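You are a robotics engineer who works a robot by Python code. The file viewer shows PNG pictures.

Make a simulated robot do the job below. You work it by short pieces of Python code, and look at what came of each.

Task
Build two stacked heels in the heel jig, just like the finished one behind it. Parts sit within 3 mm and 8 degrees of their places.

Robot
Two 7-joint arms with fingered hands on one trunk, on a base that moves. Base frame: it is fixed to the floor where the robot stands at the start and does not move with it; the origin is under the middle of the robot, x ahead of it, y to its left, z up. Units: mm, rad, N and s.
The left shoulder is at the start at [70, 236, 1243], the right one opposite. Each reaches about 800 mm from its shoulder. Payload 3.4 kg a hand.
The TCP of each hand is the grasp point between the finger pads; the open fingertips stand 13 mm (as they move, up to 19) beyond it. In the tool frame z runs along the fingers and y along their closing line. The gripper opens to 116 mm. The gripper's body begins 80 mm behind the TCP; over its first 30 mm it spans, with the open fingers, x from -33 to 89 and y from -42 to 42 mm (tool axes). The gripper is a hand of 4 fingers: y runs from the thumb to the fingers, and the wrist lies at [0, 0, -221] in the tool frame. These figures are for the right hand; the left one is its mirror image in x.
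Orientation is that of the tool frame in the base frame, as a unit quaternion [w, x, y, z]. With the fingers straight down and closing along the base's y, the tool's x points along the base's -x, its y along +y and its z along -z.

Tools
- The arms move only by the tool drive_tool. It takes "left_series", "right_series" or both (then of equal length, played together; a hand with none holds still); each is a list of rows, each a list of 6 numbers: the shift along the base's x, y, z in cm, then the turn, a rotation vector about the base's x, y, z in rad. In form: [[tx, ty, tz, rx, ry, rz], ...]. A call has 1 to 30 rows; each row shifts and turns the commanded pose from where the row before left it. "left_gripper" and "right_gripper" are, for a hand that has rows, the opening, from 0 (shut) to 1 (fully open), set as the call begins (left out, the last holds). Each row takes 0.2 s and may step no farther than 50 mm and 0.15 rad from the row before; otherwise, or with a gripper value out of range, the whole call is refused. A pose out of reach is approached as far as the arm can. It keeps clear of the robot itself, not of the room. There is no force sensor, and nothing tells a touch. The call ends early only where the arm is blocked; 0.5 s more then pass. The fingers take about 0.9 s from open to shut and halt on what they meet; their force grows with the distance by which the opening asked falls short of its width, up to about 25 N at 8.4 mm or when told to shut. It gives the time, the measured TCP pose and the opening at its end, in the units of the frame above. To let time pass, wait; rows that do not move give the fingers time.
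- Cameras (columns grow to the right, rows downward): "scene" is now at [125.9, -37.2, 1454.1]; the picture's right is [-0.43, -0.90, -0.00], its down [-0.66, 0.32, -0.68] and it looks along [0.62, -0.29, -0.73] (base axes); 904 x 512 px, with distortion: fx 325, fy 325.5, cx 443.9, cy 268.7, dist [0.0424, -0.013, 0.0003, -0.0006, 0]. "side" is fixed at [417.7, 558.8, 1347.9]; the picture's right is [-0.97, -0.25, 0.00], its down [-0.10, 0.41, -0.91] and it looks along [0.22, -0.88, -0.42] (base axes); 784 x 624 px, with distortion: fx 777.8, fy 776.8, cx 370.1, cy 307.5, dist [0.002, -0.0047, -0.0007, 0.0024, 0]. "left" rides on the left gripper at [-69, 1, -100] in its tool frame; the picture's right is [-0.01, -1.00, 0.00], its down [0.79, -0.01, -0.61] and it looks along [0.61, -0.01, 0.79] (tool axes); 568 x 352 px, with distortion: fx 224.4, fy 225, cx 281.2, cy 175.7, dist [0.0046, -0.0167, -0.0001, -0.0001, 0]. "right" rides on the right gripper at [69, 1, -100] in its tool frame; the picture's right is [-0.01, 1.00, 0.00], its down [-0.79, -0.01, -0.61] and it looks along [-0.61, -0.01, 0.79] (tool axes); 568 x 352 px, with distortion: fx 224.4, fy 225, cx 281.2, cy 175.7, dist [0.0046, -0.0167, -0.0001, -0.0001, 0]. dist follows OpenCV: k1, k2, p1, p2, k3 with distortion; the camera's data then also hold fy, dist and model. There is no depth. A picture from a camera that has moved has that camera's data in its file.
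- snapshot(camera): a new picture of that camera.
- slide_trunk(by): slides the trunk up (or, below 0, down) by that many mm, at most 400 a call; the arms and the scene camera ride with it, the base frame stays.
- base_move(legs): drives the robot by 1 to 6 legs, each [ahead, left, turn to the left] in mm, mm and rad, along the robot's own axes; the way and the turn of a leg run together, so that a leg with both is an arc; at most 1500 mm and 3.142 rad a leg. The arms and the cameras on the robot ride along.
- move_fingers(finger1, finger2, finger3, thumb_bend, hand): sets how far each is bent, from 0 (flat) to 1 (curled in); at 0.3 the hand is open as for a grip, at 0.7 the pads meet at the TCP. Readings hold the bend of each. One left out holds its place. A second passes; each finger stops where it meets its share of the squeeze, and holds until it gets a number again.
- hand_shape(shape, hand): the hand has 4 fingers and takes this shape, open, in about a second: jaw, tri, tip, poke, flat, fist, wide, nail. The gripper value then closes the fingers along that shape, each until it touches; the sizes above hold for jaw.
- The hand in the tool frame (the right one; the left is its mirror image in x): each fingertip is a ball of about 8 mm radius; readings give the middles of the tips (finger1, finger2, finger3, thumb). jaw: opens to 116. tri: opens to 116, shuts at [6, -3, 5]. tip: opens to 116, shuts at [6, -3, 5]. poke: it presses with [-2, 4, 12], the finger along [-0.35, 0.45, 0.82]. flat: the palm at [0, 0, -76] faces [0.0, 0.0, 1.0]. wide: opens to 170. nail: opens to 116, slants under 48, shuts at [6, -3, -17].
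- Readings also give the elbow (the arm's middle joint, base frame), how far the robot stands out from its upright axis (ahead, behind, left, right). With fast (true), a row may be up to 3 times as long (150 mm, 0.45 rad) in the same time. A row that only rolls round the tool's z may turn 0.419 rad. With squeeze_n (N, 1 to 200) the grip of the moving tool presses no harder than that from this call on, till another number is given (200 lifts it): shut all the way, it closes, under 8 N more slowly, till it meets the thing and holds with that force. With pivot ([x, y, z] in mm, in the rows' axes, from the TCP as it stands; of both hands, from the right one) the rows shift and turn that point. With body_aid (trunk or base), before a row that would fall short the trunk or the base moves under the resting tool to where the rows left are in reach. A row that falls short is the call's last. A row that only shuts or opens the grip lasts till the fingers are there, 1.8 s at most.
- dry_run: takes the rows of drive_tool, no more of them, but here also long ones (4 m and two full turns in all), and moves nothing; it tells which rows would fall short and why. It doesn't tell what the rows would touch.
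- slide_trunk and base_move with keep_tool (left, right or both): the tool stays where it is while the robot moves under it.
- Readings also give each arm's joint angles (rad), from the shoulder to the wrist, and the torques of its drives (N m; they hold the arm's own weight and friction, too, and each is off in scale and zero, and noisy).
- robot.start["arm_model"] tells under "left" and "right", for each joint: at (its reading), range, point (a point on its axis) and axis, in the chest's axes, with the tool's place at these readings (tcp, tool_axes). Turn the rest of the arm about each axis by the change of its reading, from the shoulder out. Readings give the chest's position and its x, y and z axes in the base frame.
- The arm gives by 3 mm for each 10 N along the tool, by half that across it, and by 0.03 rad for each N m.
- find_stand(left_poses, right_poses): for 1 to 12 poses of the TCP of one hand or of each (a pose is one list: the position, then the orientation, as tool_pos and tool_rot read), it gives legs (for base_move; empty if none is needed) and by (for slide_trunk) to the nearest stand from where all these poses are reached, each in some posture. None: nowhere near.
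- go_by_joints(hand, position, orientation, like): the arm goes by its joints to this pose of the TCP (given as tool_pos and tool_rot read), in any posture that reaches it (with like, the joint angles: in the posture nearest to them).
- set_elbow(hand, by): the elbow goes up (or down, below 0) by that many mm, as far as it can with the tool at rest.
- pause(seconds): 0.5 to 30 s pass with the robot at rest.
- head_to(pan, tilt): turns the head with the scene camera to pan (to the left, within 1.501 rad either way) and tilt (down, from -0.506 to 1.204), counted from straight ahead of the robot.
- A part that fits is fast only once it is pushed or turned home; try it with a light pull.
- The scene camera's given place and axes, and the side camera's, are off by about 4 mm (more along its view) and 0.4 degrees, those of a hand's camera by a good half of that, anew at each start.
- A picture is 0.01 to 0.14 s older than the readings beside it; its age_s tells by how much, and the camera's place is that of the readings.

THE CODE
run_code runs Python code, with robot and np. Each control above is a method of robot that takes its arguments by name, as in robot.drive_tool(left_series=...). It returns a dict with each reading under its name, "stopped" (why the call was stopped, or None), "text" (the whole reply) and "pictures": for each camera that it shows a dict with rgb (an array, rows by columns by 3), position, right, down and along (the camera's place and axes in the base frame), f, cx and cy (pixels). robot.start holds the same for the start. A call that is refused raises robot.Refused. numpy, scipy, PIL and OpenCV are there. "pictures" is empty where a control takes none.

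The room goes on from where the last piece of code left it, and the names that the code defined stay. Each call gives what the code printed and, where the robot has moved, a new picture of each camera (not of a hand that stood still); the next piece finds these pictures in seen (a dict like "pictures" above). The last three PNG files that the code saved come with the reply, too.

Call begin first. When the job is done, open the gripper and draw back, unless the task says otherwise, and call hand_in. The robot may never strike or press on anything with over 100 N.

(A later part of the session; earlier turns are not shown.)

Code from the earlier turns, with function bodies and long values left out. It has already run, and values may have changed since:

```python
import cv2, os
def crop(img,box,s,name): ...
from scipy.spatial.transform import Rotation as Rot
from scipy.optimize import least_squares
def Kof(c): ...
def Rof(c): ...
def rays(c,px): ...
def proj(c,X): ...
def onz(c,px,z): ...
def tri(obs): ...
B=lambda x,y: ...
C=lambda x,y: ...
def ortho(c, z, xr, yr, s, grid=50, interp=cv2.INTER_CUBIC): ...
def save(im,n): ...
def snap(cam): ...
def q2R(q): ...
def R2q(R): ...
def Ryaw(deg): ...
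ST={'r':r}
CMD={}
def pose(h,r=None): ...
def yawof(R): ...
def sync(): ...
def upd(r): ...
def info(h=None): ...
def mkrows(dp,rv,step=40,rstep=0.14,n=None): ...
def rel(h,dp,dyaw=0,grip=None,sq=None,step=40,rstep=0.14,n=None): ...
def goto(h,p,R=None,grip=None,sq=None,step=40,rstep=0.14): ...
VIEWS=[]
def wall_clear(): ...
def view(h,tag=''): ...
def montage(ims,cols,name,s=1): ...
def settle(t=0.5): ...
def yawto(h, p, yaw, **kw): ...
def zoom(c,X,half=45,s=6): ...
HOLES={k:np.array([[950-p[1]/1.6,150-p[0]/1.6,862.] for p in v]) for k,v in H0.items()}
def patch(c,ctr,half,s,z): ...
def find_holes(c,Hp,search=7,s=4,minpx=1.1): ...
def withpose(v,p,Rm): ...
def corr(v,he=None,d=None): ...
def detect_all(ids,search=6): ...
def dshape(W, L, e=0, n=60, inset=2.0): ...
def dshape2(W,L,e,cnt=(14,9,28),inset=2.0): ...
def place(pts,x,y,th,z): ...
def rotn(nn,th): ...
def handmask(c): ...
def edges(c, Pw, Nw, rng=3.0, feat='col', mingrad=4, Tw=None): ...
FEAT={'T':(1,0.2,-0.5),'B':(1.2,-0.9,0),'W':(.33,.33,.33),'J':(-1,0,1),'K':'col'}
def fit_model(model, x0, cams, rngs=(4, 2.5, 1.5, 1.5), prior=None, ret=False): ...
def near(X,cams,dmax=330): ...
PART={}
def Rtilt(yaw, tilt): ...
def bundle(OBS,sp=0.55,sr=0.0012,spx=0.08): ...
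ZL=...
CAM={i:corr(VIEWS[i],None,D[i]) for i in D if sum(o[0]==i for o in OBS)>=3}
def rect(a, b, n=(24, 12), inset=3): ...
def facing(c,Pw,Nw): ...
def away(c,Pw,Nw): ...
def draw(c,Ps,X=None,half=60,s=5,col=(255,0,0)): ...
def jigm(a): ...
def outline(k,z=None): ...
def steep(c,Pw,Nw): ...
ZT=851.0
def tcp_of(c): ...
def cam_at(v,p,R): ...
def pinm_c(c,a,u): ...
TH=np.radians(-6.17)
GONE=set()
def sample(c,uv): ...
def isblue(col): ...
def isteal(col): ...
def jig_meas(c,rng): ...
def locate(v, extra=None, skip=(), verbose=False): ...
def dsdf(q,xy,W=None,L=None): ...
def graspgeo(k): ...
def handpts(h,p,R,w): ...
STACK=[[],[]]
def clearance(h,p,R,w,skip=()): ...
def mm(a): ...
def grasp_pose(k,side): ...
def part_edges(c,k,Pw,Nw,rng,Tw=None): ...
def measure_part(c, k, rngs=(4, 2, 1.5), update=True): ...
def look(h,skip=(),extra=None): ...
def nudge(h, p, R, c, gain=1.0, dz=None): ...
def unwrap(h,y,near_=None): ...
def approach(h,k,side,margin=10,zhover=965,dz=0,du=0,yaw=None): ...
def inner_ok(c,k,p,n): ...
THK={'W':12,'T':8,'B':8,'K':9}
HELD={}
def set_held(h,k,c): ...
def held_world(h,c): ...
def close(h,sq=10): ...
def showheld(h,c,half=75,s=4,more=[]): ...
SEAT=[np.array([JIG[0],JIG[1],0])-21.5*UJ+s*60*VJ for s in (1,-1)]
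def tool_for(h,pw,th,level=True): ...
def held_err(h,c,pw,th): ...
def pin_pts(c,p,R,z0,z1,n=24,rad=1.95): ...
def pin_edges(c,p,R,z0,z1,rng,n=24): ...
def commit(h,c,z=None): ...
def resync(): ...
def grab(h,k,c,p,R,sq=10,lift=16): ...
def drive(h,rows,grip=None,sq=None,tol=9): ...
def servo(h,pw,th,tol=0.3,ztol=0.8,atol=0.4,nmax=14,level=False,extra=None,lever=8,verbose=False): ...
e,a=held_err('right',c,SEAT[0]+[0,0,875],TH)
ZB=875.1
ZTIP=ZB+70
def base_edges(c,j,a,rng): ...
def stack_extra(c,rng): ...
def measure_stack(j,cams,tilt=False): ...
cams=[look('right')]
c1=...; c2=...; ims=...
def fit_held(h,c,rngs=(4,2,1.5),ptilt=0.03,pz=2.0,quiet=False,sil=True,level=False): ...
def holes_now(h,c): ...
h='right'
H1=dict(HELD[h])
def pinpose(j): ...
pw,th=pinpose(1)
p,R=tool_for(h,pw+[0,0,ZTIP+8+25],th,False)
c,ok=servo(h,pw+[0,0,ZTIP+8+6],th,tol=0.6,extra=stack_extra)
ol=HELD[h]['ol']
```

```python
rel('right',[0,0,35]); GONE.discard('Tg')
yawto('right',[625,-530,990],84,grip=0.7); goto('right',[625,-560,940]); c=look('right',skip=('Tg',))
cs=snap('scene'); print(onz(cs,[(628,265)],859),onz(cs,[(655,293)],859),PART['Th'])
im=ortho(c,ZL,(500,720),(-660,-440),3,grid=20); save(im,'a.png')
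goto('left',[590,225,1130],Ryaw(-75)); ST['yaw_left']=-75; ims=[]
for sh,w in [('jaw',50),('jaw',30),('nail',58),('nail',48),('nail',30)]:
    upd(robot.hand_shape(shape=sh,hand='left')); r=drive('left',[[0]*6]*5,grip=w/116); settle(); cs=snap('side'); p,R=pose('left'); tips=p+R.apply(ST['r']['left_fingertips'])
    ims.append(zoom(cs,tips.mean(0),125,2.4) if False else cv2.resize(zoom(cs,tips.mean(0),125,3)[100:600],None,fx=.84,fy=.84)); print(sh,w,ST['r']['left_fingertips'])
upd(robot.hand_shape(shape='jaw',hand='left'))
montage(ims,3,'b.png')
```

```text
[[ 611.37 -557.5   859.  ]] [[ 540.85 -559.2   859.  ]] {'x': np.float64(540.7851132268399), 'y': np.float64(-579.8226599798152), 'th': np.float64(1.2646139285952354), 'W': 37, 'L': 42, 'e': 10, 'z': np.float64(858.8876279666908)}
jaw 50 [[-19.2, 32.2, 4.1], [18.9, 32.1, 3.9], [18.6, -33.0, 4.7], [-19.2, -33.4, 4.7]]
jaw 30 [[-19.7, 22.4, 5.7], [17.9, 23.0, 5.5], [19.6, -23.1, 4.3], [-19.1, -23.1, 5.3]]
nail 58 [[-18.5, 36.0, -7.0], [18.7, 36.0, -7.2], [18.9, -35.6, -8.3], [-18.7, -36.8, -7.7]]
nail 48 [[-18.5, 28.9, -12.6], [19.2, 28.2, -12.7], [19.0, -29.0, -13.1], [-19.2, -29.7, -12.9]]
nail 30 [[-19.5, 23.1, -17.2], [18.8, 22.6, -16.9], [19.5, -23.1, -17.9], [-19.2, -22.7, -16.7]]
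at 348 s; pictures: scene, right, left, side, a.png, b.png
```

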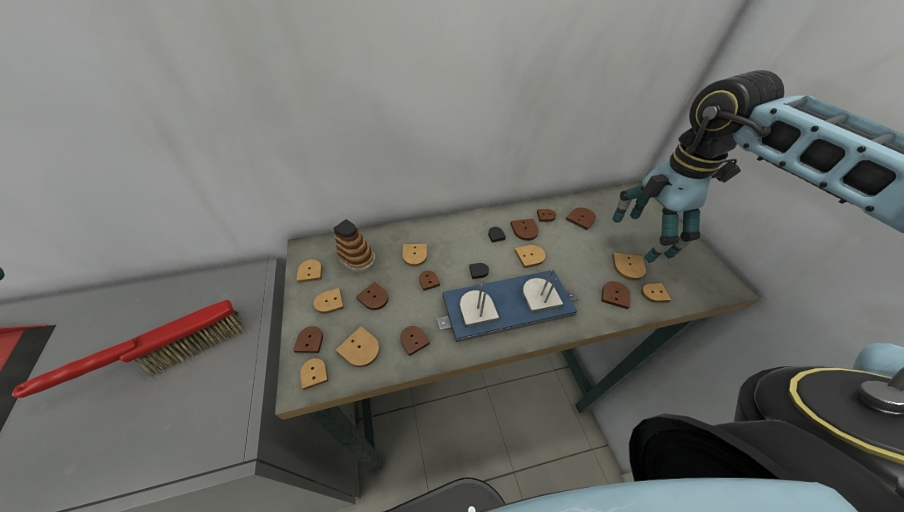

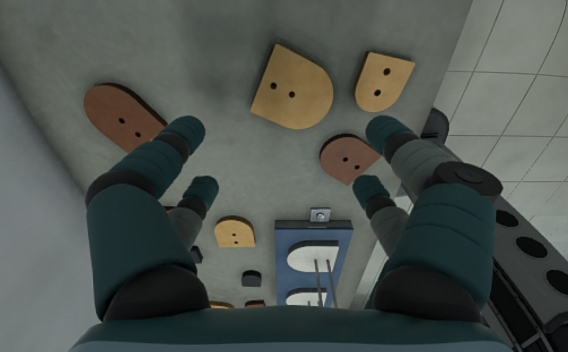

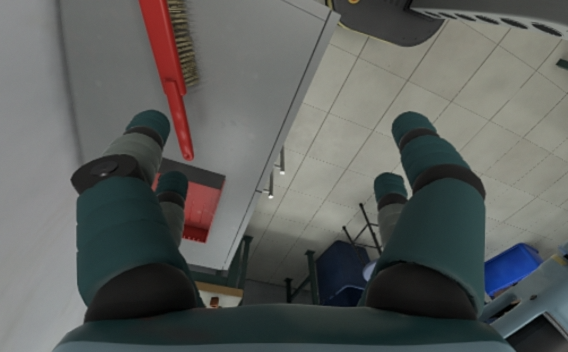

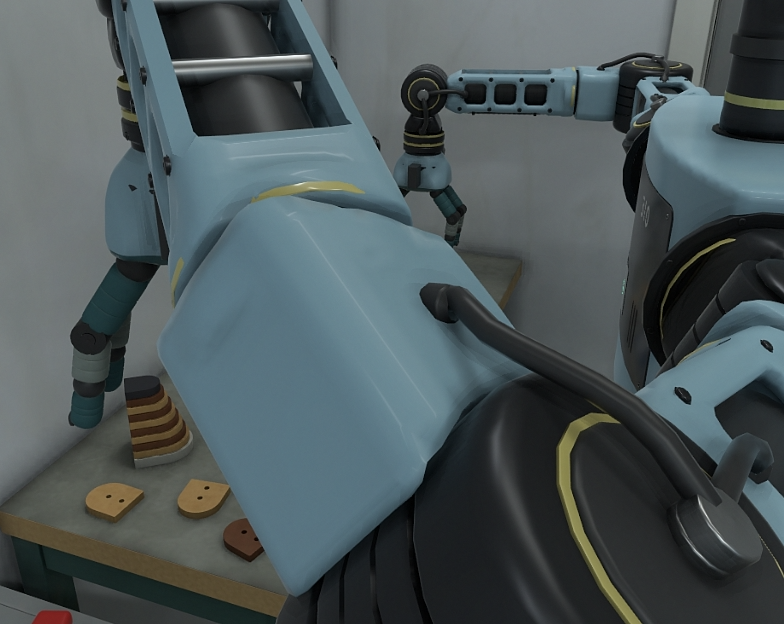

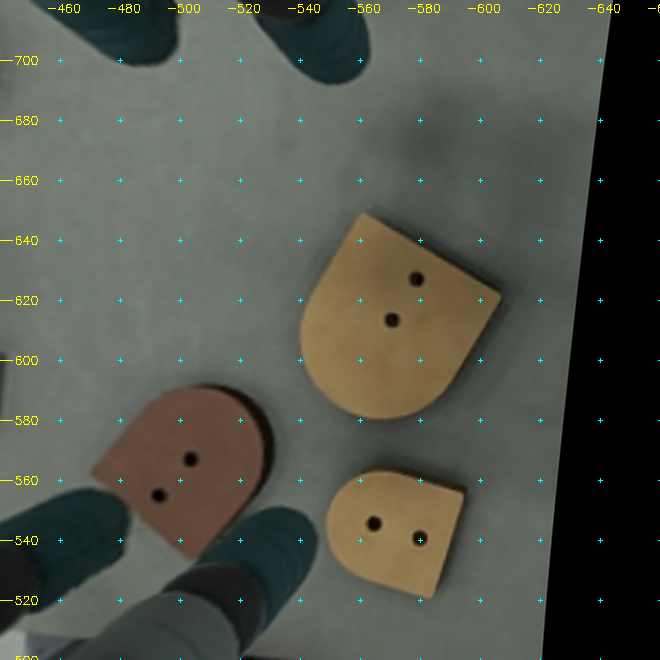

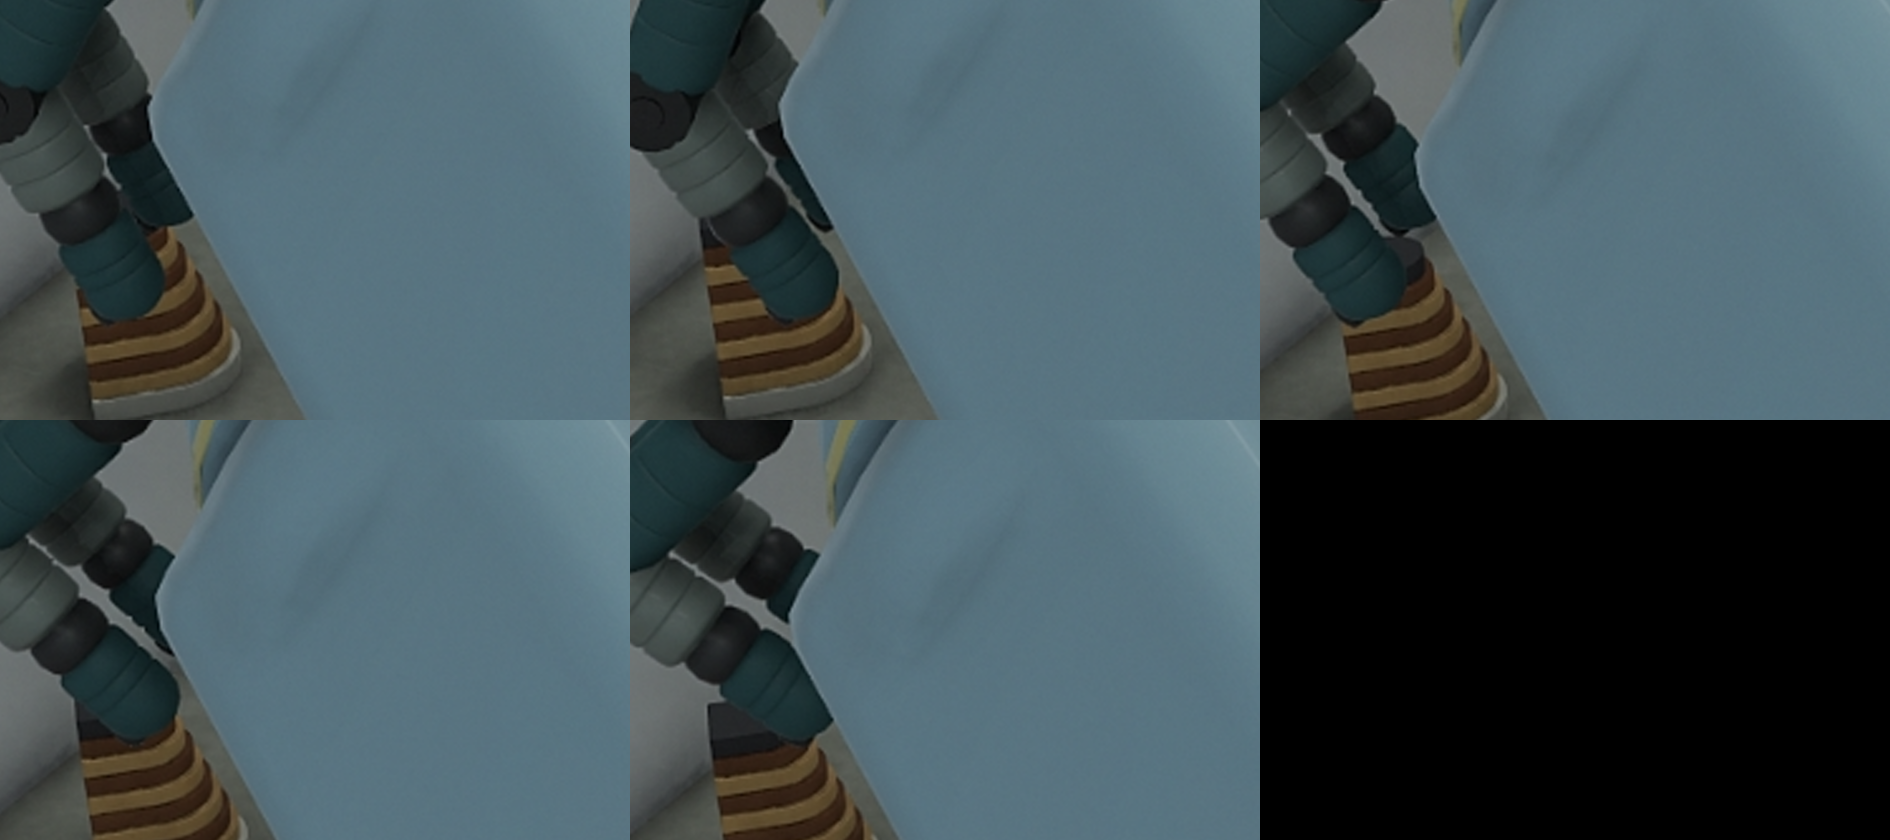

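```python
OLD_TG=dict(PART['Tg']); 
PART['Tg'].update(x=627.,y=-579.,th=np.radians(149)); print(measure_part(c,'Tg'),PART['Tg'])
def sethole(k): q=PART[k]; HOLES[k]=place([[0,0],[16,0]],q['x'],q['y'],q['th'],q['z'])
sethole('Tg')
def facetex(c,q):
    u,v=np.meshgrid(np.arange(-10,50,.25),np.arange(-27.5,27.5,.25),indexing='ij'); Pw=place(np.c_[u.ravel(),v.ravel()],q['x'],q['y'],q['th'],q['z']); uv=proj(c,Pw).astype(np.float32).reshape(u.shape+(2,))
    im=cv2.remap(c['rgb'].astype(np.float32),uv[...,0],uv[...,1],cv2.INTER_LINEAR); m=(dsdf(q,Pw)<-2).reshape(u.shape)&(np.hypot(u,v)>4.5)&(np.hypot(u-16,v)>4.5)
    g=np.log(im[...,0]+im[...,1]+1); f=lambda s:cv2.GaussianBlur(g*m,(0,0),s)/(cv2.GaussianBlur(m*1.,(0,0),s)+1e-6); return (f(4)-f(24))*m
old=[facetex(cc,OLD_TG) for cc in near(place([[20,0]],OLD_TG['x'],OLD_TG['y'],OLD_TG['th'],859)[0],CAM.values(),300)]; o=np.mean(old,0); nw=facetex(c,PART['Tg'])
cc=lambda a,b:np.corrcoef(a.ravel(),b.ravel())[0,1]
print('old vs old',[round(cc(a,o),2) for a in old],'new same',cc(nw,o),'new mirrored',cc(nw[:,::-1],o))
montage([np.repeat(np.clip(128+a*2500,0,255).astype(np.uint8)[...,None],3,2) for a in (o,nw)],2,'b.png')
goto('left',[600,110,1030],Ryaw(-75))
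h='right'; k='Tf'
c,p,R=approach(h,k,-1,margin=7,dz=0.3,zhover=985)
def watch(h,secs,step=1.0,limit=0.7):
    t0=ST['r']['t']
    while ST['r']['t']-t0<secs:
        settle(step); v=corr(view(h)); VIEWS.pop(); d=holes_now(h,v); tips=np.array(ST['r'][h+'_fingertips'])
        print('   t %.1f'%(ST['r']['t']-t0),None if d is None else d.ravel(),'w',ST['r'][h+'_gripper_width'],'tip z',tips[:,2])
        if d is None or np.abs(d).max()>limit: return False
    return True
nudge(h,p,R,c); c=look(h,skip=(k,)); print('before close',measure_part(c,k),p-tcp_of(c)[0],np.array(ST['r'][h+'_fingertips'])[:,2]); set_held(h,k,c); GONE.add(k)
close(h,3); c1=look(h); fit_held(h,c1,sil=False,level=True)
rel(h,[0,0,3.5]); print(watch(h,12,1.5)); rel(h,[0,0,-3]); drive(h,[[0]*6]*3,grip=56/116)
```

```text
(array([0.22, 0.19, 0.05]), 84, 0.15, True) {'x': np.float64(627.2162192762277), 'y': np.float64(-578.8113513661363), 'th': np.float64(2.6013417875054317), 'W': 55, 'L': 60, 'e': 10, 'z': np.float64(858.8876279666908)}
old vs old [np.float64(0.9), np.float64(0.72), np.float64(0.9), np.float64(0.86), np.float64(0.86)] new same 0.22528493567058458 new mirrored 0.18077285149725436
 part moved (array([-0.34,  0.06, -0.01]), 84, 0.18, True) loc (1, [58]) nudge [  0.47   0.58 -30.66] [-0.11  0.31 -0.01]
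 part moved (array([0.33, 0.1 , 0.07]), 84, 0.25, True) loc (1, [55]) nudge [ 0.65 -0.53 -9.56] [0.35 0.08 0.01]
 err [ 0.65  0.63 -4.87] [-0.14  0.18  0.08] (array([ 0.24, -0.15, -0.36]), 84, 0.18, True) w 55.1
before close (array([-0.14,  0.07,  0.18]), 84, 0.2, True) [ 0.23 -0.98  0.41] [4.4 3.8 4.5 4. ]
  closed w 44.7 [[18.6, 29.5, 4.1], [-19.1, 30.1, 4.7], [-19.0, -29.9, 5.1], [18.6, -29.9, 4.5]]
  held Tf in tool [  0.24 -13.07   5.36] u -0.21 up [-0.51  0.2 ] n 69 res 0.13 holes [260.72 160.28 289.41 160.13]
   t 1.5 [ 0.09 -0.03  0.2  -0.14] w 44.7 tip z [4.1 4.7 5.1 4.5]
   t 3.0 [ 0.07 -0.01  0.21 -0.14] w 44.7 tip z [4.1 4.7 5.1 4.5]
   t 4.5 [ 0.09 -0.02  0.21 -0.15] w 44.7 tip z [4.1 4.7 5.1 4.5]
   t 6.0 [ 0.08 -0.03  0.2  -0.14] w 44.7 tip z [4.1 4.7 5.1 4.5]
   t 7.5 [ 0.09 -0.02  0.21 -0.14] w 44.7 tip z [4.1 4.7 5.1 4.5]
   t 9.0 [ 0.07 -0.03  0.19 -0.14] w 44.7 tip z [4.1 4.7 5.1 4.5]
   t 10.5 [ 0.09 -0.02  0.2  -0.14] w 44.7 tip z [4.1 4.7 5.1 4.5]
   t 12.0 [ 0.08 -0.01  0.21 -0.14] w 44.7 tip z [4.1 4.7 5.1 4.5]
True
at 376 s; pictures: scene, right, left, side, b.png
```

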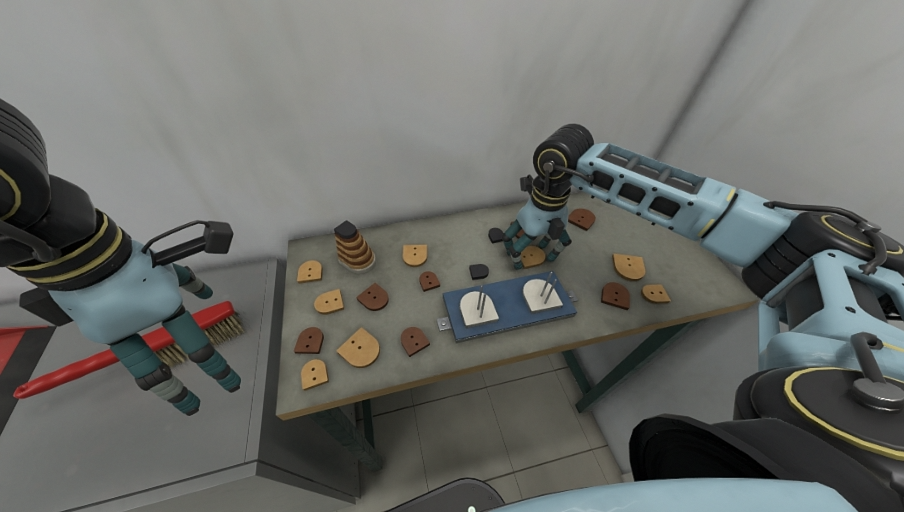

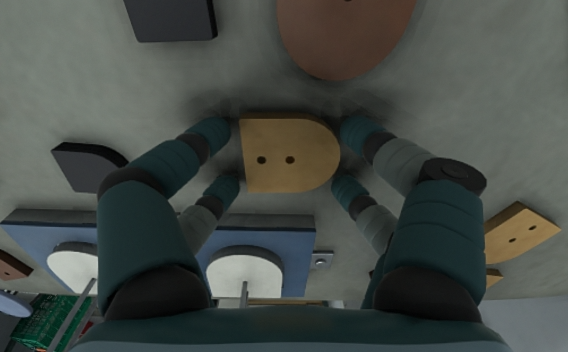

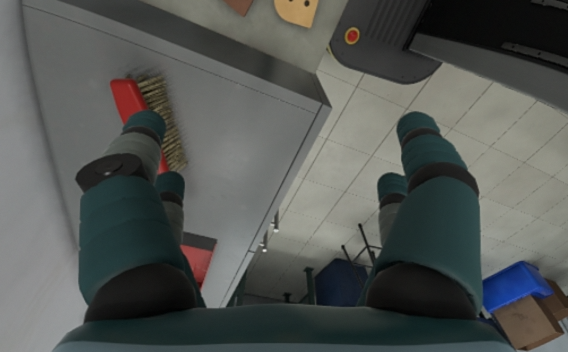

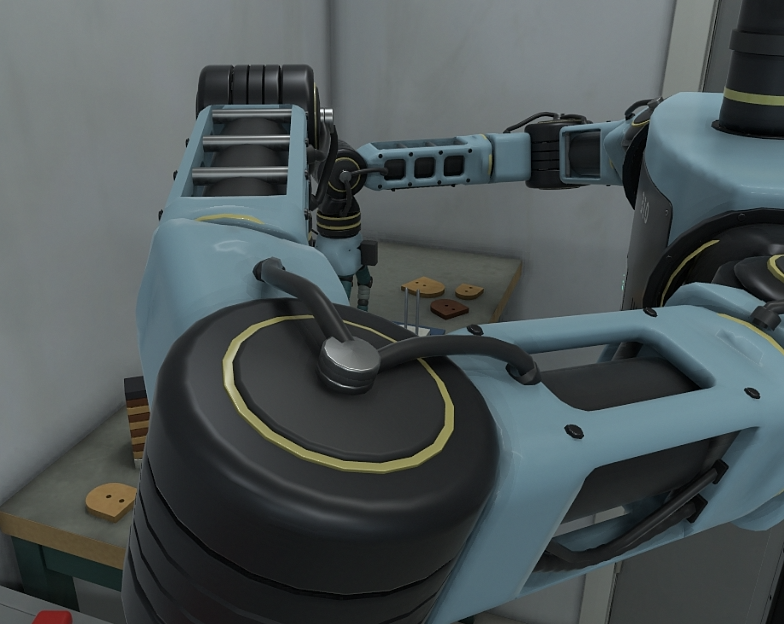

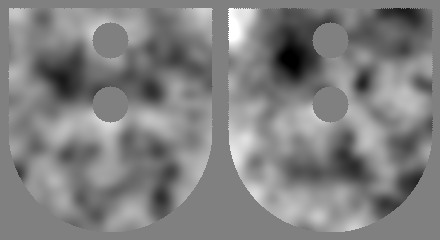

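```python
def status(h,tag=''):
    settle(); v=corr(view(h)); VIEWS.pop(); d=holes_now(h,v); tips=np.array(ST['r'][h+'_fingertips'])
    print('  ',tag,None if d is None else d.ravel(),'w',ST['r'][h+'_gripper_width'],'tip z',tips[:,2]); return d
def shake(h,n=2,ax=(12,0,0)):
    a=np.array(ax)/10; z=[0,0,0]
    for i in range(n):
        drive(h,[[*map(float,a),*z],[*map(float,-a),*z],[*map(float,-a),*z],[*map(float,a),*z],[0,0,0.5,*z],[0,0,-0.5,*z]])
        d=status(h,'shake')
        if d is None or np.abs(d).max()>1.0: return False
    return True
def trial(h,k,side,dz,sq):
    GONE.discard(k); rel(h,[0,0,4]); c=look(h,skip=(k,)); measure_part(c,k); p,y,w=grasp_pose(k,side); R=Ryaw(y); p[2]+=dz
    nudge(h,p+[0,0,3],R,c); c=look(h,skip=(k,)); nudge(h,p,R,c); c=look(h,skip=(k,)); measure_part(c,k)
    print('dz',dz,'sq',sq,'tcp z',tcp_of(c)[0][2].round(2),'tips',np.array(ST['r'][h+'_fingertips'])[:,2]); set_held(h,k,c); GONE.add(k)
    close(h,sq); c1=look(h); fit_held(h,c1,sil=False,level=True)
    rel(h,[0,0,5-dz]); status(h,'lifted'); c2=look(h); fit_held(h,c2); ok=shake(h,3,(8,0,0)); c3=look(h); fit_held(h,c3); pw,_=held_world(h,c3)
    rel(h,[0,0,ZL-pw[2]+0.3]); drive(h,[[0]*6]*3,grip=(w+7)/116); return ok
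trial(h,'Tf',-1,0.3,3); trial(h,'Tf',-1,-1.5,3); trial(h,'Tf',-1,-3,3)
```

```text
dz 0.3 sq 3 tcp z 863.46 tips [4.2 4.5 4.8 4.3]
  closed w 44.5 [[19.0, 29.2, 4.6], [-18.8, 30.6, 4.8], [-19.3, -29.6, 4.1], [19.0, -30.3, 5.7]]
  held Tf in tool [ -0.03 -13.42   5.1 ] u -0.04 up [ 0.03 -0.21] n 69 res 0.07 holes [260.09 160.92 288.68 160.83]
   lifted [-0.06 -0.1  -0.03 -0.03] w 44.5 tip z [4.6 4.8 4.1 5.7]
  held Tf in tool [  0.08 -13.45   5.1 ] u -0.32 up [ 0.06 -0.4 ] n 71 res 0.14 holes [260.04 160.81 288.63 160.8 ]
   shake [-0.02  0.03  0.   -0.07] w 44.5 tip z [4.6 4.8 4.1 5.7]
   shake [-0.    0.03  0.05 -0.13] w 44.5 tip z [4.6 4.8 4.1 5.7]
   shake [ 0.03 -0.    0.03 -0.16] w 44.5 tip z [4.6 4.8 4.1 5.7]
  held Tf in tool [  0.11 -13.44   5.21] u -0.29 up [ 0.01 -0.51] n 69 res 0.10 holes [260.06 160.73 288.65 160.67]
dz -1.5 sq 3 tcp z 863.27 tips [5.4 5.2 5.4 5.5]
  closed w 44.0 [[19.1, 29.5, 5.3], [-18.6, 32.6, 4.9], [-19.1, -29.3, 5.6], [18.5, -28.5, 3.8]]
  held Tf in tool [ -0.49 -12.71   5.  ] u -1.12 up [ 0.17 -0.17] n 68 res 0.11 holes [261.42 161.74 289.92 162.08]
   lifted [-0.    0.02 -0.03 -0.04] w 44.0 tip z [5.3 4.9 5.6 3.8]
  held Tf in tool [ -0.46 -12.72   4.95] u -1.28 up [-0.12  0.14] n 65 res 0.09 holes [261.4  161.73 289.88 162.02]
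   shake [ 0.01 -0.01 -0.02 -0.05] w 44.0 tip z [5.3 4.9 5.6 3.8]
   shake [ 0.01 -0.02 -0.01 -0.08] w 44.0 tip z [5.3 4.9 5.6 3.8]
   shake [ 0.04 -0.03  0.01 -0.12] w 44.0 tip z [5.3 4.9 5.6 3.8]
  held Tf in tool [ -0.42 -12.7    4.96] u -1.33 up [-0.1   0.29] n 69 res 0.08 holes [261.42 161.68 289.92 161.92]
dz -3 sq 3 tcp z 863.01 tips [4.7 4.6 4.3 4.5]
  closed w 44.1 [[19.6, 30.1, 3.8], [-19.0, 30.3, 4.1], [-18.7, -30.4, 3.4], [18.7, -28.8, 4.2]]
  held Tf in tool [ -0.49 -12.78   4.63] u -2.1 up [-0.01  0.13] n 69 res 0.11 holes [261.21 162.09 289.86 162.76]
   lifted [ 0.05 -0.03  0.09 -0.13] w 44.4 tip z [3.8 4.  4.  4.2]
  held Tf in tool [ -0.49 -12.75   4.67] u -2.22 up [-0.28  0.44] n 61 res 0.10 holes [261.26 162.04 289.88 162.62]
   shake [-0.01  0.01  0.04 -0.06] w 44.4 tip z [3.8 4.  4.  4.2]
   shake [ 0.01 -0.    0.04 -0.08] w 44.4 tip z [3.8 4.  4.  4.2]
   shake [ 0.02 -0.02  0.05 -0.1 ] w 44.4 tip z [3.8 4.  4.  4.2]
  held Tf in tool [ -0.5  -12.73   4.76] u -2.19 up [-0.35  0.38] n 63 res 0.09 holes [261.31 161.97 289.88 162.57]
at 425 s; pictures: scene, right, side
```

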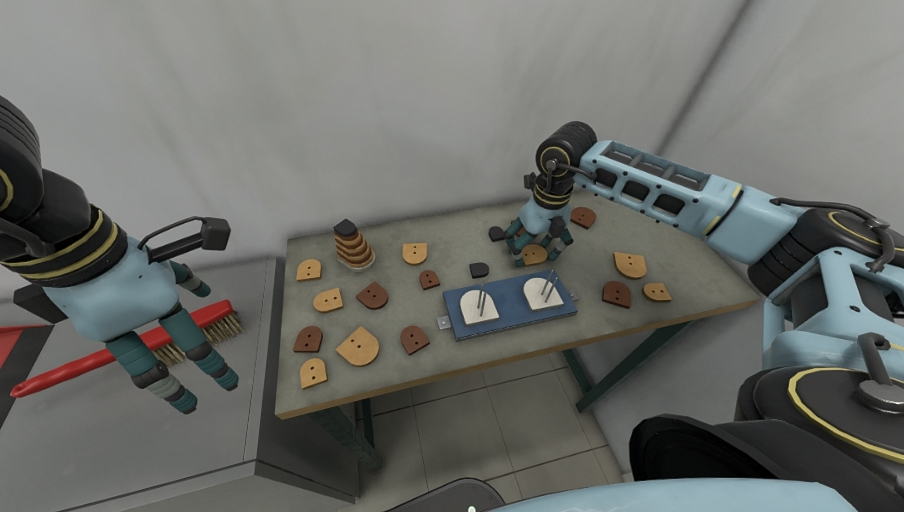

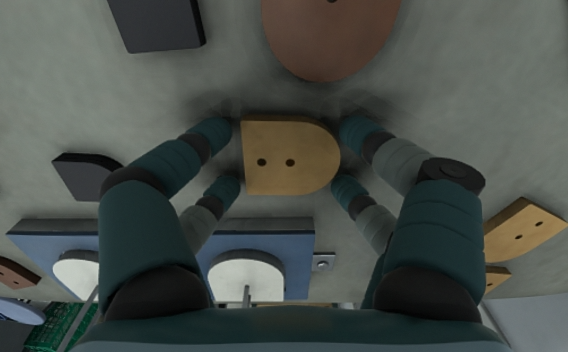

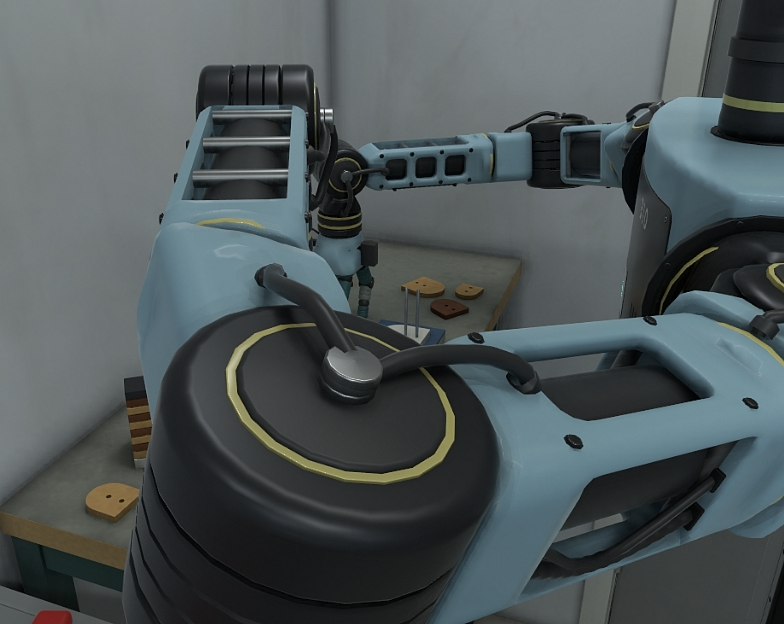

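```python
def shake(h,n=2,ax=None):
    for i in range(n):
        drive(h,[[0,-3.5,0,0,0,0],[0,-3.5,0,0,0,0],[0,0,0,0,0,0],[0,3.5,0,0,0,0],[0,3.5,0,0,0,0],[0,0,0,0,0,0]])
        d=status(h,'shake')
        if d is None or np.abs(d).max()>0.6: return False
    return True
trial(h,'Tf',-1,-1.0,2); trial(h,'Tf',-1,-1.0,4); trial(h,'Tf',-1,-1.0,8)
```

```text
dz -1.0 sq 2 tcp z 863.14 tips [5.  4.9 5.6 3.8]
  closed w 45.1 [[18.9, 29.0, 4.3], [-18.3, 31.0, 3.5], [-18.7, -31.2, 3.8], [18.0, -30.5, 4.9]]
  held Tf in tool [ -0.2  -13.35   4.66] u -0.87 up [0.31 0.01] n 70 res 0.13 holes [260.19 161.66 288.79 161.82]
   lifted [ 0.02 -0.15 -0.02 -0.08] w 45.1 tip z [4.3 3.5 3.8 4.9]
  held Tf in tool [ -0.31 -13.37   4.94] u -0.71 up [ 0.12 -0.39] n 70 res 0.09 holes [260.2  161.48 288.78 161.73]
   shake [-0.06 -0.19  0.04 -0.21] w 45.1 tip z [4.3 3.5 3.8 4.9]
   shake [-0.03 -0.38  0.   -0.41] w 45.1 tip z [4.3 3.5 3.8 4.9]
   shake [-0.02 -0.53 -0.11 -0.57] w 45.1 tip z [4.3 3.5 3.8 4.9]
  held Tf in tool [ -0.31 -13.42   5.48] u -0.43 up [ 0.16 -0.84] n 63 res 0.11 holes [260.18 160.98 288.66 161.17]
dz -1.0 sq 4 tcp z 863.09 tips [4.  3.9 4.4 5.3]
  closed w 44.0 [[19.4, 30.7, 5.3], [-20.0, 29.4, 5.1], [-18.6, -30.5, 5.0], [18.5, -30.0, 5.2]]
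  held Tf in tool [  1.19 -13.47   5.02] u -0.25 up [0.12 0.05] n 69 res 0.11 holes [259.84 159.11 288.72 159.03]
   lifted [ 0.11 -0.07  0.06 -0.14] w 43.8 tip z [5.3 5.1 5.  5.2]
  held Tf in tool [  1.16 -13.43   5.17] u -0.38 up [-0.16  0.34] n 71 res 0.10 holes [259.96 159.08 288.67 158.95]
   shake [ 0.16 -4.68 -0.76 -5.15] w 33.6 tip z [3.9 4.  4.6 4.6]
  held Tf in tool [  0.73 -13.77  10.76] u 0.69 up [-0.19  0.03] n 49 res 0.08 holes [260.1  154.39 287.89 153.84]
dz -1.0 sq 8 tcp z 863.1 tips [5.2 5.4 4.9 5.2]
  closed w 43.0 [[19.1, 29.7, 4.3], [-18.7, 30.0, 3.9], [-18.9, -29.0, 4.0], [19.1, -28.6, 3.5]]
  held Tf in tool [ -0.07 -12.57   4.57] u -1.08 up [0.03 0.06] n 68 res 0.13 holes [261.54 161.54 290.25 161.78]
   lifted [ 0.02 -0.13 -0.04 -0.22] w 43.0 tip z [4.3 3.9 4.  3.5]
  held Tf in tool [ -0.25 -12.59   4.95] u -1.01 up [0.19 0.21] n 62 res 0.08 holes [261.58 161.39 290.17 161.57]
   shake [-0.08 -0.45 -0.09 -0.56] w 42.6 tip z [3.9 3.9 4.  3.5]
   shake [-0.02 -1.1  -0.15 -1.17] w 42.4 tip z [3.9 3.9 4.  3.5]
  held Tf in tool [ -0.18 -12.66   5.97] u -0.86 up [ 0.61 -0.02] n 67 res 0.09 holes [261.56 160.29 290.   160.42]
at 467 s; pictures: scene, side
```

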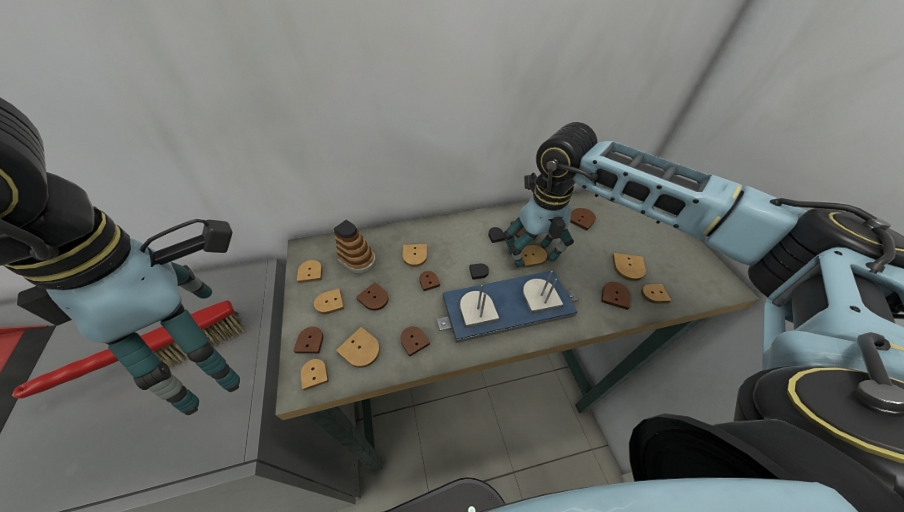

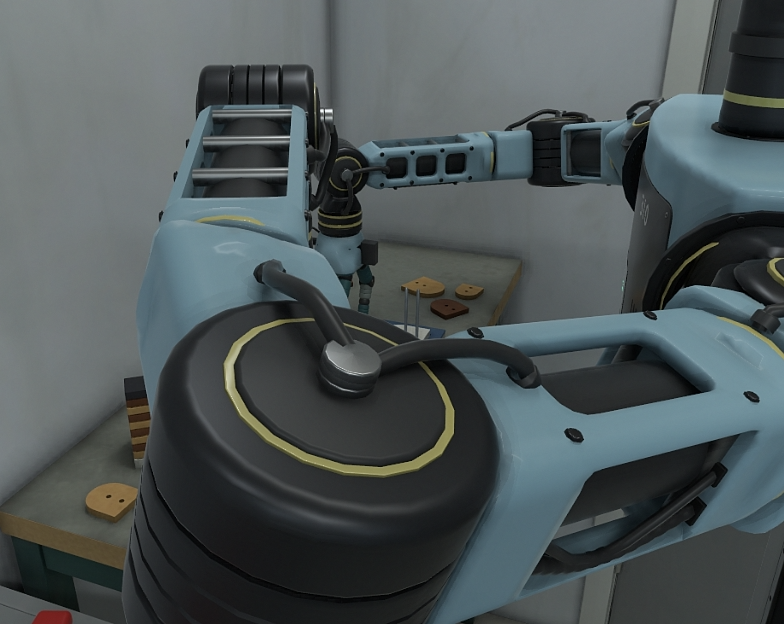

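```python
def smooth(dp,rv=(0,0,0),step=6,rstep=0.04):
    dp=np.array(dp,float); rv=np.array(rv,float); n=max(np.linalg.norm(dp)/step,np.linalg.norm(rv)/rstep); rows=[]
    m=max(1,int(np.ceil(n/27.0)))
    for _ in range(m):
        k=int(np.ceil(n/m))+ (3 if n/m>2 else 0); k=max(k,1); w=np.minimum(1,np.minimum(np.arange(1,k+1),np.arange(k,0,-1))/4.); w/=w.sum()*m
        rows.append([list(map(float,np.r_[dp*a/10,rv*a])) for a in w])
    return rows
def shake(h,n=2,ax=None):
    for st in (4,4,8,8):
        for s in (-1,1):
            for rows in smooth([0,70*s,0],step=st): drive(h,rows)
        d=status(h,'travel 140 at %d'%st)
        if d is None or np.abs(d).max()>0.6: return False
    for s in (1,-1):
        for rows in smooth([0,0,0],[0,0,0.6*s]): drive(h,rows)
    status(h,'turn 70 deg'); return True
trial(h,'Tf',-1,-1.0,2); trial(h,'Tf',-1,-1.0,3)
```

```text
dz -1.0 sq 2 tcp z 863.35 tips [4.8 3.8 3.4 4. ]
  closed w 44.8 [[19.4, 29.6, 4.4], [-18.6, 30.7, 4.9], [-19.0, -30.2, 5.3], [18.7, -30.8, 4.7]]
  held Tf in tool [ -0.48 -13.14   5.16] u 0.1 up [-0.13 -0.06] n 69 res 0.12 holes [260.69 161.52 289.16 161.34]
   lifted [-0.17 -0.3  -0.11 -0.1 ] w 44.8 tip z [4.4 4.9 5.3 4.7]
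  held Tf in tool [ -0.52 -13.23   5.51] u -0.18 up [-1.03 -0.47] n 68 res 0.08 holes [260.5  161.24 289.07 161.26]
   travel 140 at 4 [-0.03 -0.15 -0.01 -0.2 ] w 44.7 tip z [4.4 4.9 5.3 4.7]
   travel 140 at 4 [-0.04 -0.35 -0.01 -0.4 ] w 44.7 tip z [4.4 4.9 5.3 4.7]
   travel 140 at 8 [-0.03 -0.54 -0.02 -0.59] w 44.7 tip z [4.4 4.9 5.3 4.7]
   travel 140 at 8 [-0.01 -0.7  -0.05 -0.76] w 44.7 tip z [4.4 4.9 5.3 4.7]
  held Tf in tool [ -0.46 -13.26   6.16] u -0.08 up [-0.91 -0.72] n 66 res 0.14 holes [260.53 160.53 288.92 160.51]
dz -1.0 sq 3 tcp z 863.34 tips [4.2 4.7 4.6 5.4]
  closed w 44.1 [[18.9, 30.2, 4.5], [-18.5, 31.2, 5.7], [-19.6, -29.6, 3.8], [19.5, -29.0, 3.5]]
  held Tf in tool [ -0.63 -12.93   4.98] u -0.82 up [-0.03  0.03] n 67 res 0.09 holes [261.02 161.96 289.61 162.15]
   lifted [-0.07 -0.04  0.04 -0.04] w 44.1 tip z [4.5 5.7 3.8 3.5]
  held Tf in tool [ -0.51 -12.93   4.84] u -1.24 up [-0.27  0.53] n 62 res 0.08 holes [260.96 161.91 289.58 162.06]
   travel 140 at 4 [ 0.   -0.2  -0.04 -0.22] w 44.0 tip z [4.5 5.7 3.8 3.5]
   travel 140 at 4 [-0.04 -0.44 -0.04 -0.4 ] w 43.9 tip z [4.5 5.7 3.8 3.5]
   travel 140 at 8 [-0.07 -0.64 -0.12 -0.72] w 43.9 tip z [4.5 5.7 3.8 3.5]
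  held Tf in tool [ -0.55 -12.99   5.53] u -1.05 up [0.57 0.4 ] n 68 res 0.12 holes [260.94 161.25 289.43 161.38]
at 543 s; pictures: scene, side
```

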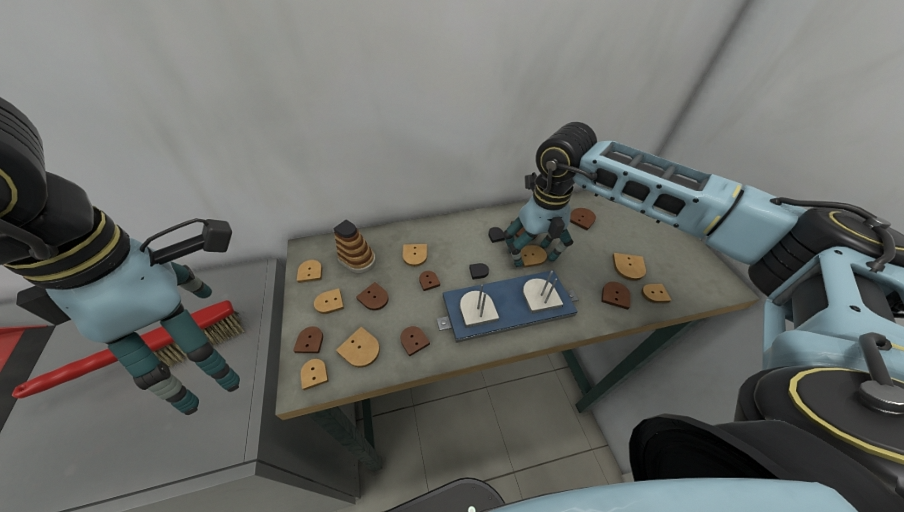

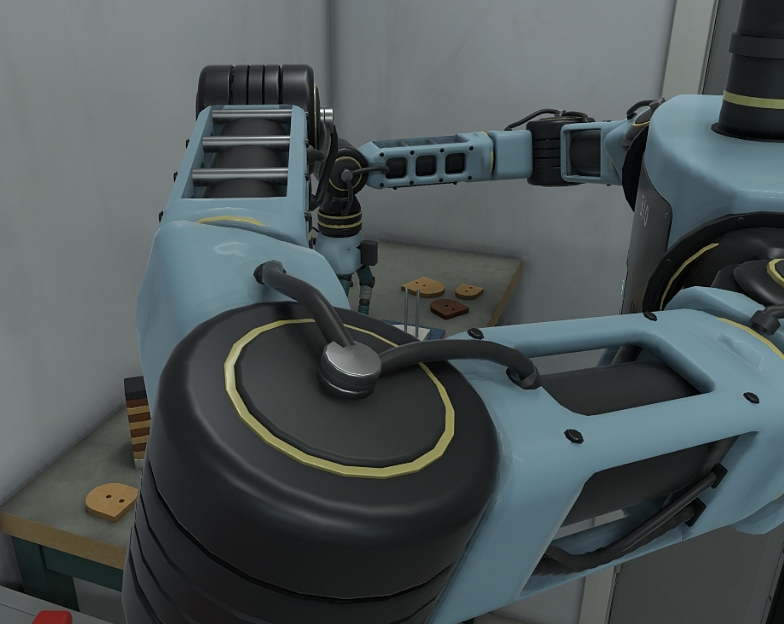

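```python
GONE.discard('Tf'); rel('right',[0,0,30],step=15); c=look('right',skip=('Tf',)); print(measure_part(c,'Tf')); sethole('Tf')
rel('right',[0,0,90]); goto('left',[600,200,1040],Ryaw(-75))
def psi0(p):
    d=np.array(p[:2])-(np.array(ST['r']['chest position'][:2])+[68,-234]); return np.degrees(np.arctan2(d[1],d[0])+np.arccos(min(1,np.linalg.norm(d)/580)))+92
def unwrap_at(p,y): m=psi0(p); return (y-m+180)%360-180+m
def ontable(): return [k for k in PART if k not in GONE and k[0]!='W']
def centroid(k): q=PART[k]; return place([[-10+q['L']*0.455,0]],q['x'],q['y'],q['th'],q['z'])[0]
def find_pedestal(h,k,side,goal):
    p0,y0,w=grasp_pose(k,side); y0=unwrap_at(p0,y0); q=PART[k]; ut=graspgeo(k)[0]; best=[]
    tl=np.array([[x,s*(w/2+6),0] for x in (-19,19) for s in (1,-1)]); ol=dshape2(q['W'],q['L'],10,(5,3,9),0)[0]
    for b in ontable():
        if b==k or PART[b]['W']>q['W']-2.5: continue
        cb=centroid(b)
        if np.linalg.norm(cb[:2]-p0[:2])>260: continue
        for y in np.arange(psi0(cb)-150,psi0(cb)+150,5.):
            R=Ryaw(y); th=np.radians(y-90*side); ud=np.array([np.cos(th),np.sin(th),0]); top=None
            for du in (-6,-4,-2,0,2,4,6):
                p=cb+du*ud; m=dsdf(PART[b],p+R.apply(tl)).min()
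                if top is None or min(m,9)-0.05*abs(du)>top[0]: top=(min(m,9)-0.05*abs(du),m,p)
            if top[1]<6.6: continue
            p=top[2]; o=p-ut*ud; O=place(ol,o[0],o[1],th,0)
            if any(dsdf(PART[kk],O).min()<2 for kk in ('K1','K2') if kk!=b and kk not in GONE): continue
            cost=np.linalg.norm(p[:2]-p0[:2])+0.4*abs(y-y0)+0.1*abs(y-goal)+25*max(0,8.5-top[1]); best.append((cost,b,y,np.array([p[0],p[1],PART[b]['z']+13-3.3]),round(top[1],1)))
    best.sort(key=lambda a:a[0])
    for cost,b,y,p,m in best:
        cl=clearance(h,p,Ryaw(y),w-4,skip=(k,b))
        if cl[0][1]<2.5: continue
        pa=min((clearance(h,np.r_[(p0+(p-p0)*t)[:2],ZT+13+16],Ryaw(y0+(y-y0)*t),w-4,skip=(k,))[0] for t in np.linspace(0,1,12)),key=lambda a:a[1])
        if pa[1]<4: continue
        return dict(cost=round(cost),b=b,y=y,p=p,m=m,y0=y0,cl=cl[0],path=pa,side=side)
def plan(h,k,j,margin=6):
    out=[]
    for side in (1,-1):
        p,y,w=grasp_pose(k,side); y=unwrap_at(p,y); cl=clearance(h,p,Ryaw(y),w+margin,skip=(k,)); goal=83.8 if side==1 else 263.8
        pd=find_pedestal(h,k,side,goal); print(k,'side',side,'yaw %.0f q7 %.0f'%(y,psi0(p)-y),cl,pd)
        if pd and abs(psi0(p)-y)<156 and cl[0][1]>1.5: out.append((pd['cost']+(0 if side==1 else 40),pd))
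    return min(out,key=lambda a:a[0])[1] if out else None
def slow(h,p,yaw=None,R=None,step=20,rstep=0.1):
    p0,Rc=CMD[h]; rv=np.zeros(3)
    if yaw is not None: rv=np.array([0,0,np.radians(yaw-ST['yaw_'+h])])
    elif R is not None: rv=(R*Rc.inv()).as_rotvec()
    for rows in smooth(np.array(p,float)-p0,rv,step,rstep): drive(h,rows)
    if yaw is not None: ST['yaw_'+h]=yaw
def holding(h,c,lim=1.5):
    d=holes_now(h,c)
    if d is None or np.abs(d).max()>lim: raise RuntimeError('grip changed %s'%d)
    return d.ravel()
def pick(h,k,pd,margin=6,du=0):
    side=pd['side']; c,p,R=approach(h,k,side,margin=margin,dz=-0.8,zhover=985,yaw=pd['y0'],du=du)
    e=p-tcp_of(c)[0]
    if np.linalg.norm(e[:2])>0.7: nudge(h,p+[0,0,3],R,c); c=look(h,skip=(k,)); measure_part(c,k); p=grasp_pose(k,side)[0]+[0,0,-0.8]+du*np.array([np.cos(PART[k]['th']),np.sin(PART[k]['th']),0])
    nudge(h,p,R,c); c=look(h,skip=(k,)); measure_part(c,k); print('  tcp z',tcp_of(c)[0][2].round(2),'err',(p-tcp_of(c)[0])[:2]); set_held(h,k,c); GONE.add(k)
    close(h,2.5); c1=look(h); fit_held(h,c1,sil=False,level=True)
    slow(h,CMD[h][0]+[0,0,17],step=6); c2=look(h); print('  lifted',holding(h,c2,1.0)); return c2
def deepen(h,k,pd,c,depth=3.0):
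    b=pd['b']; off=CMD[h][0]-tcp_of(c)[0]; z=CMD[h][0][2]
    slow(h,[pd['p'][0]+off[0],pd['p'][1]+off[1],z],yaw=pd['y'],step=12,rstep=0.08); c=look(h,skip=(b,)); print('  over pedestal',holding(h,c))
    zc=PART[b]['z']+8+HELD[h]['p'][2]
    nudge(h,[*pd['p'][:2],zc+2.5],Ryaw(pd['y']),c); c=look(h,skip=(b,))
    ztar=PART[b]['z']+8+(4.7-depth)
    nudge(h,[*pd['p'][:2],ztar-1.0],Ryaw(pd['y']),c); c=look(h,skip=(b,)); e=tcp_of(c)[0][2]-ztar
    if e>0.7: rel(h,[0,0,-min(e+0.5,3)]); c=look(h,skip=(b,))
    print('  pressed: tcp z err',(tcp_of(c)[0][2]-ztar).round(2),(pd['p']-tcp_of(c)[0])[:2]); HELD[h]['p']=HELD[h]['p']*[1,1,0]+[0,0,tcp_of(c)[0][2]-PART[b]['z']-8]
    drive(h,[[0]*6]*2,grip=0.0,sq=6); c=look(h,skip=(b,)); PART[k]['z']=PART[b]['z']+8; fit_held(h,c,sil=False,level=True); im=showheld(h,c,70,3)
    slow(h,CMD[h][0]+[0,0,12],step=6); c=look(h); print('  off pedestal',holes_now(h,c).ravel()); fit_held(h,c); return c,[im,showheld(h,c,70,3)]
h='right'; pd=plan(h,'Td',0); print(pd)
```

```text
(array([-0.09, -0.46, -0.87]), 84, 0.16, True)
Td side 1 yaw 302 q7 -126 [('Ba', 13.8), ('Bc', 21.7), ('Tc', 25.5)] {'cost': 111, 'b': 'Bc', 'y': np.float64(299.120310793676), 'p': array([ 603.78, -122.14,  868.59]), 'm': np.float64(9.7), 'y0': np.float64(301.6310270415613), 'cl': ('jig', 22.2), 'path': ('Bc', 7.6), 'side': 1}
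Td side -1 yaw 122 q7 54 [('Ba', 13.8), ('Bc', 21.7), ('Tc', 25.5)] {'cost': 100, 'b': 'Tc', 'y': np.float64(149.20957027098748), 'p': array([602.28,  40.03, 868.59]), 'm': np.float64(14.6), 'y0': np.float64(121.63102704156134), 'cl': ('Ba', 3.0), 'path': ('Tc', 7.6), 'side': -1}
{'cost': 111, 'b': 'Bc', 'y': np.float64(299.120310793676), 'p': array([ 603.78, -122.14,  868.59]), 'm': np.float64(9.7), 'y0': np.float64(301.6310270415613), 'cl': ('jig', 22.2), 'path': ('Bc', 7.6), 'side': 1}
at 546 s; pictures: scene, right, left, side
```

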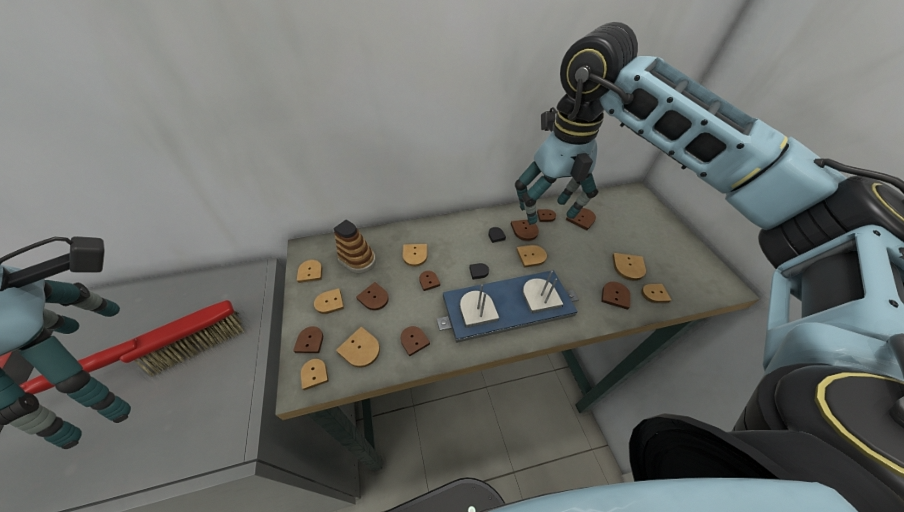

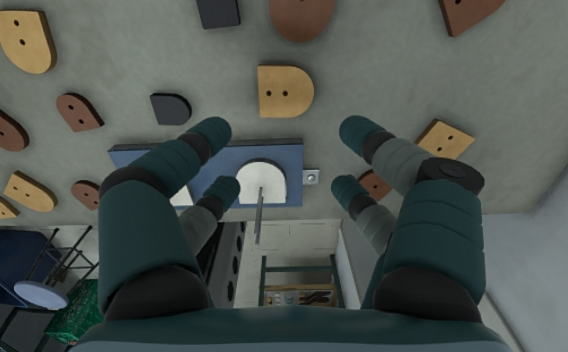

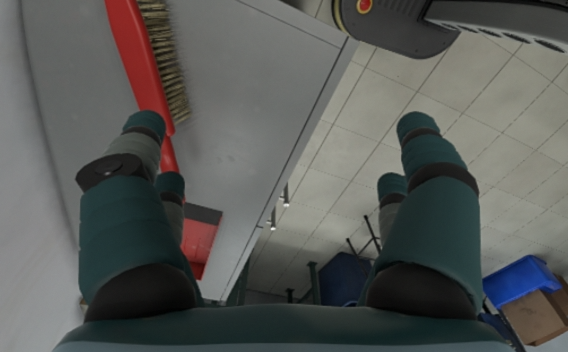

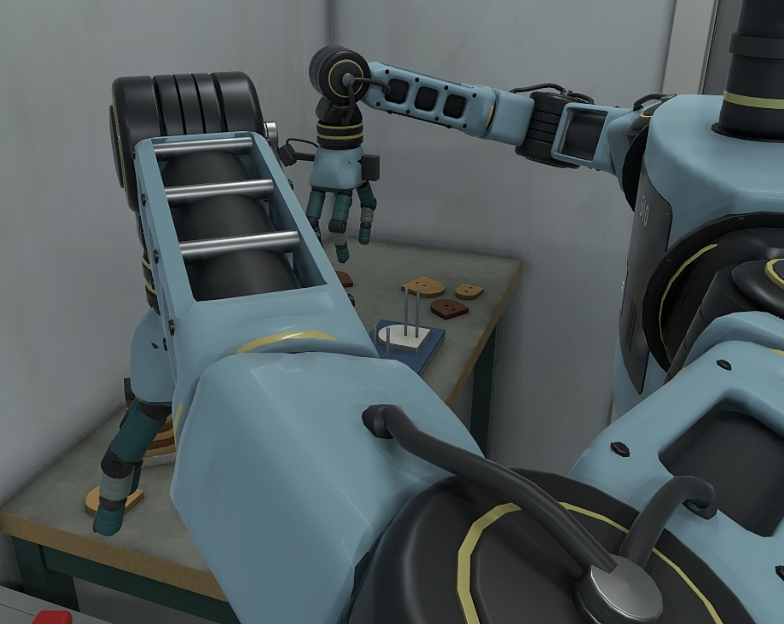

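```python
k='Td'; c=pick(h,k,pd); info('right')
c,ims=deepen(h,k,pd,c); print(ST['r']['right_fingertips'],ST['r']['right_gripper_width']); montage(ims,2,'a.png')
```

```text
part moved (array([0.05, 0.03, 0.18]), 84, 0.17, True) loc (3, [22]) nudge [  0.56   1.68 -32.01] [-0.43 -0.22  0.28]
 part moved (array([ 0.08, -0.04, -0.28]), 81, 0.16, True) loc (3, [7]) nudge [ 2.4  -1.69 -9.34] [-0.07  0.05 -0.45]
 err [-0.72  1.62 -4.03] [-0.06 -0.06  0.02] (array([-0.09, -0.04,  0.12]), 80, 0.13, True) w 59.9
  tcp z 863.2 err [ 0.23 -0.74]
  closed w 51.2 [[19.2, 34.4, 4.2], [-18.6, 34.4, 3.7], [-18.9, -32.5, 4.7], [20.0, -33.9, 5.1]]
  held Td in tool [-0.45 18.4   4.66] u -0.33 up [-0.33  0.01] n 71 res 0.11 holes [317.01 161.77 288.31 162.  ]
  lifted [-0.2   0.06 -0.32 -0.11]
right [620.1 -33.1 878.2] yaw -58.6 z-axis [0.006, -0.006, -1.0] w 51.1 elbow [563.0, -335.7, 1104.8] q [ 1.36  0.27 -1.54  1.77 -1.79  1.58 -2.2 ]
base [229.9, -50.3, 0.001] out [461.0, 263.0, 552.0, 331.0] chest [231.7, -52.0, 1163.2] t 561.5
  over pedestal [-0.25 -0.09 -0.35 -0.26]
  pressed: tcp z err 0.28 [ 1.37 -1.3 ]
  held Td in tool [-0.54 18.44  1.44] u -0.71 up [-0.12 -0.14] n 62 res 0.15 holes [317.77 165.13 288.59 165.47]
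  off pedestal [-0.06 -0.59  0.02 -0.44]
  held Td in tool [-0.64 18.48  2.15] u -0.69 up [-0.15  0.38] n 61 res 0.09 holes [317.75 164.49 288.59 165.07]
[[19.6, 34.2, 5.4], [-18.5, 33.9, 5.3], [-19.2, -32.5, 4.6], [19.0, -31.6, 4.8]] 49.3
at 571 s; pictures: scene, right, side, a.png
```

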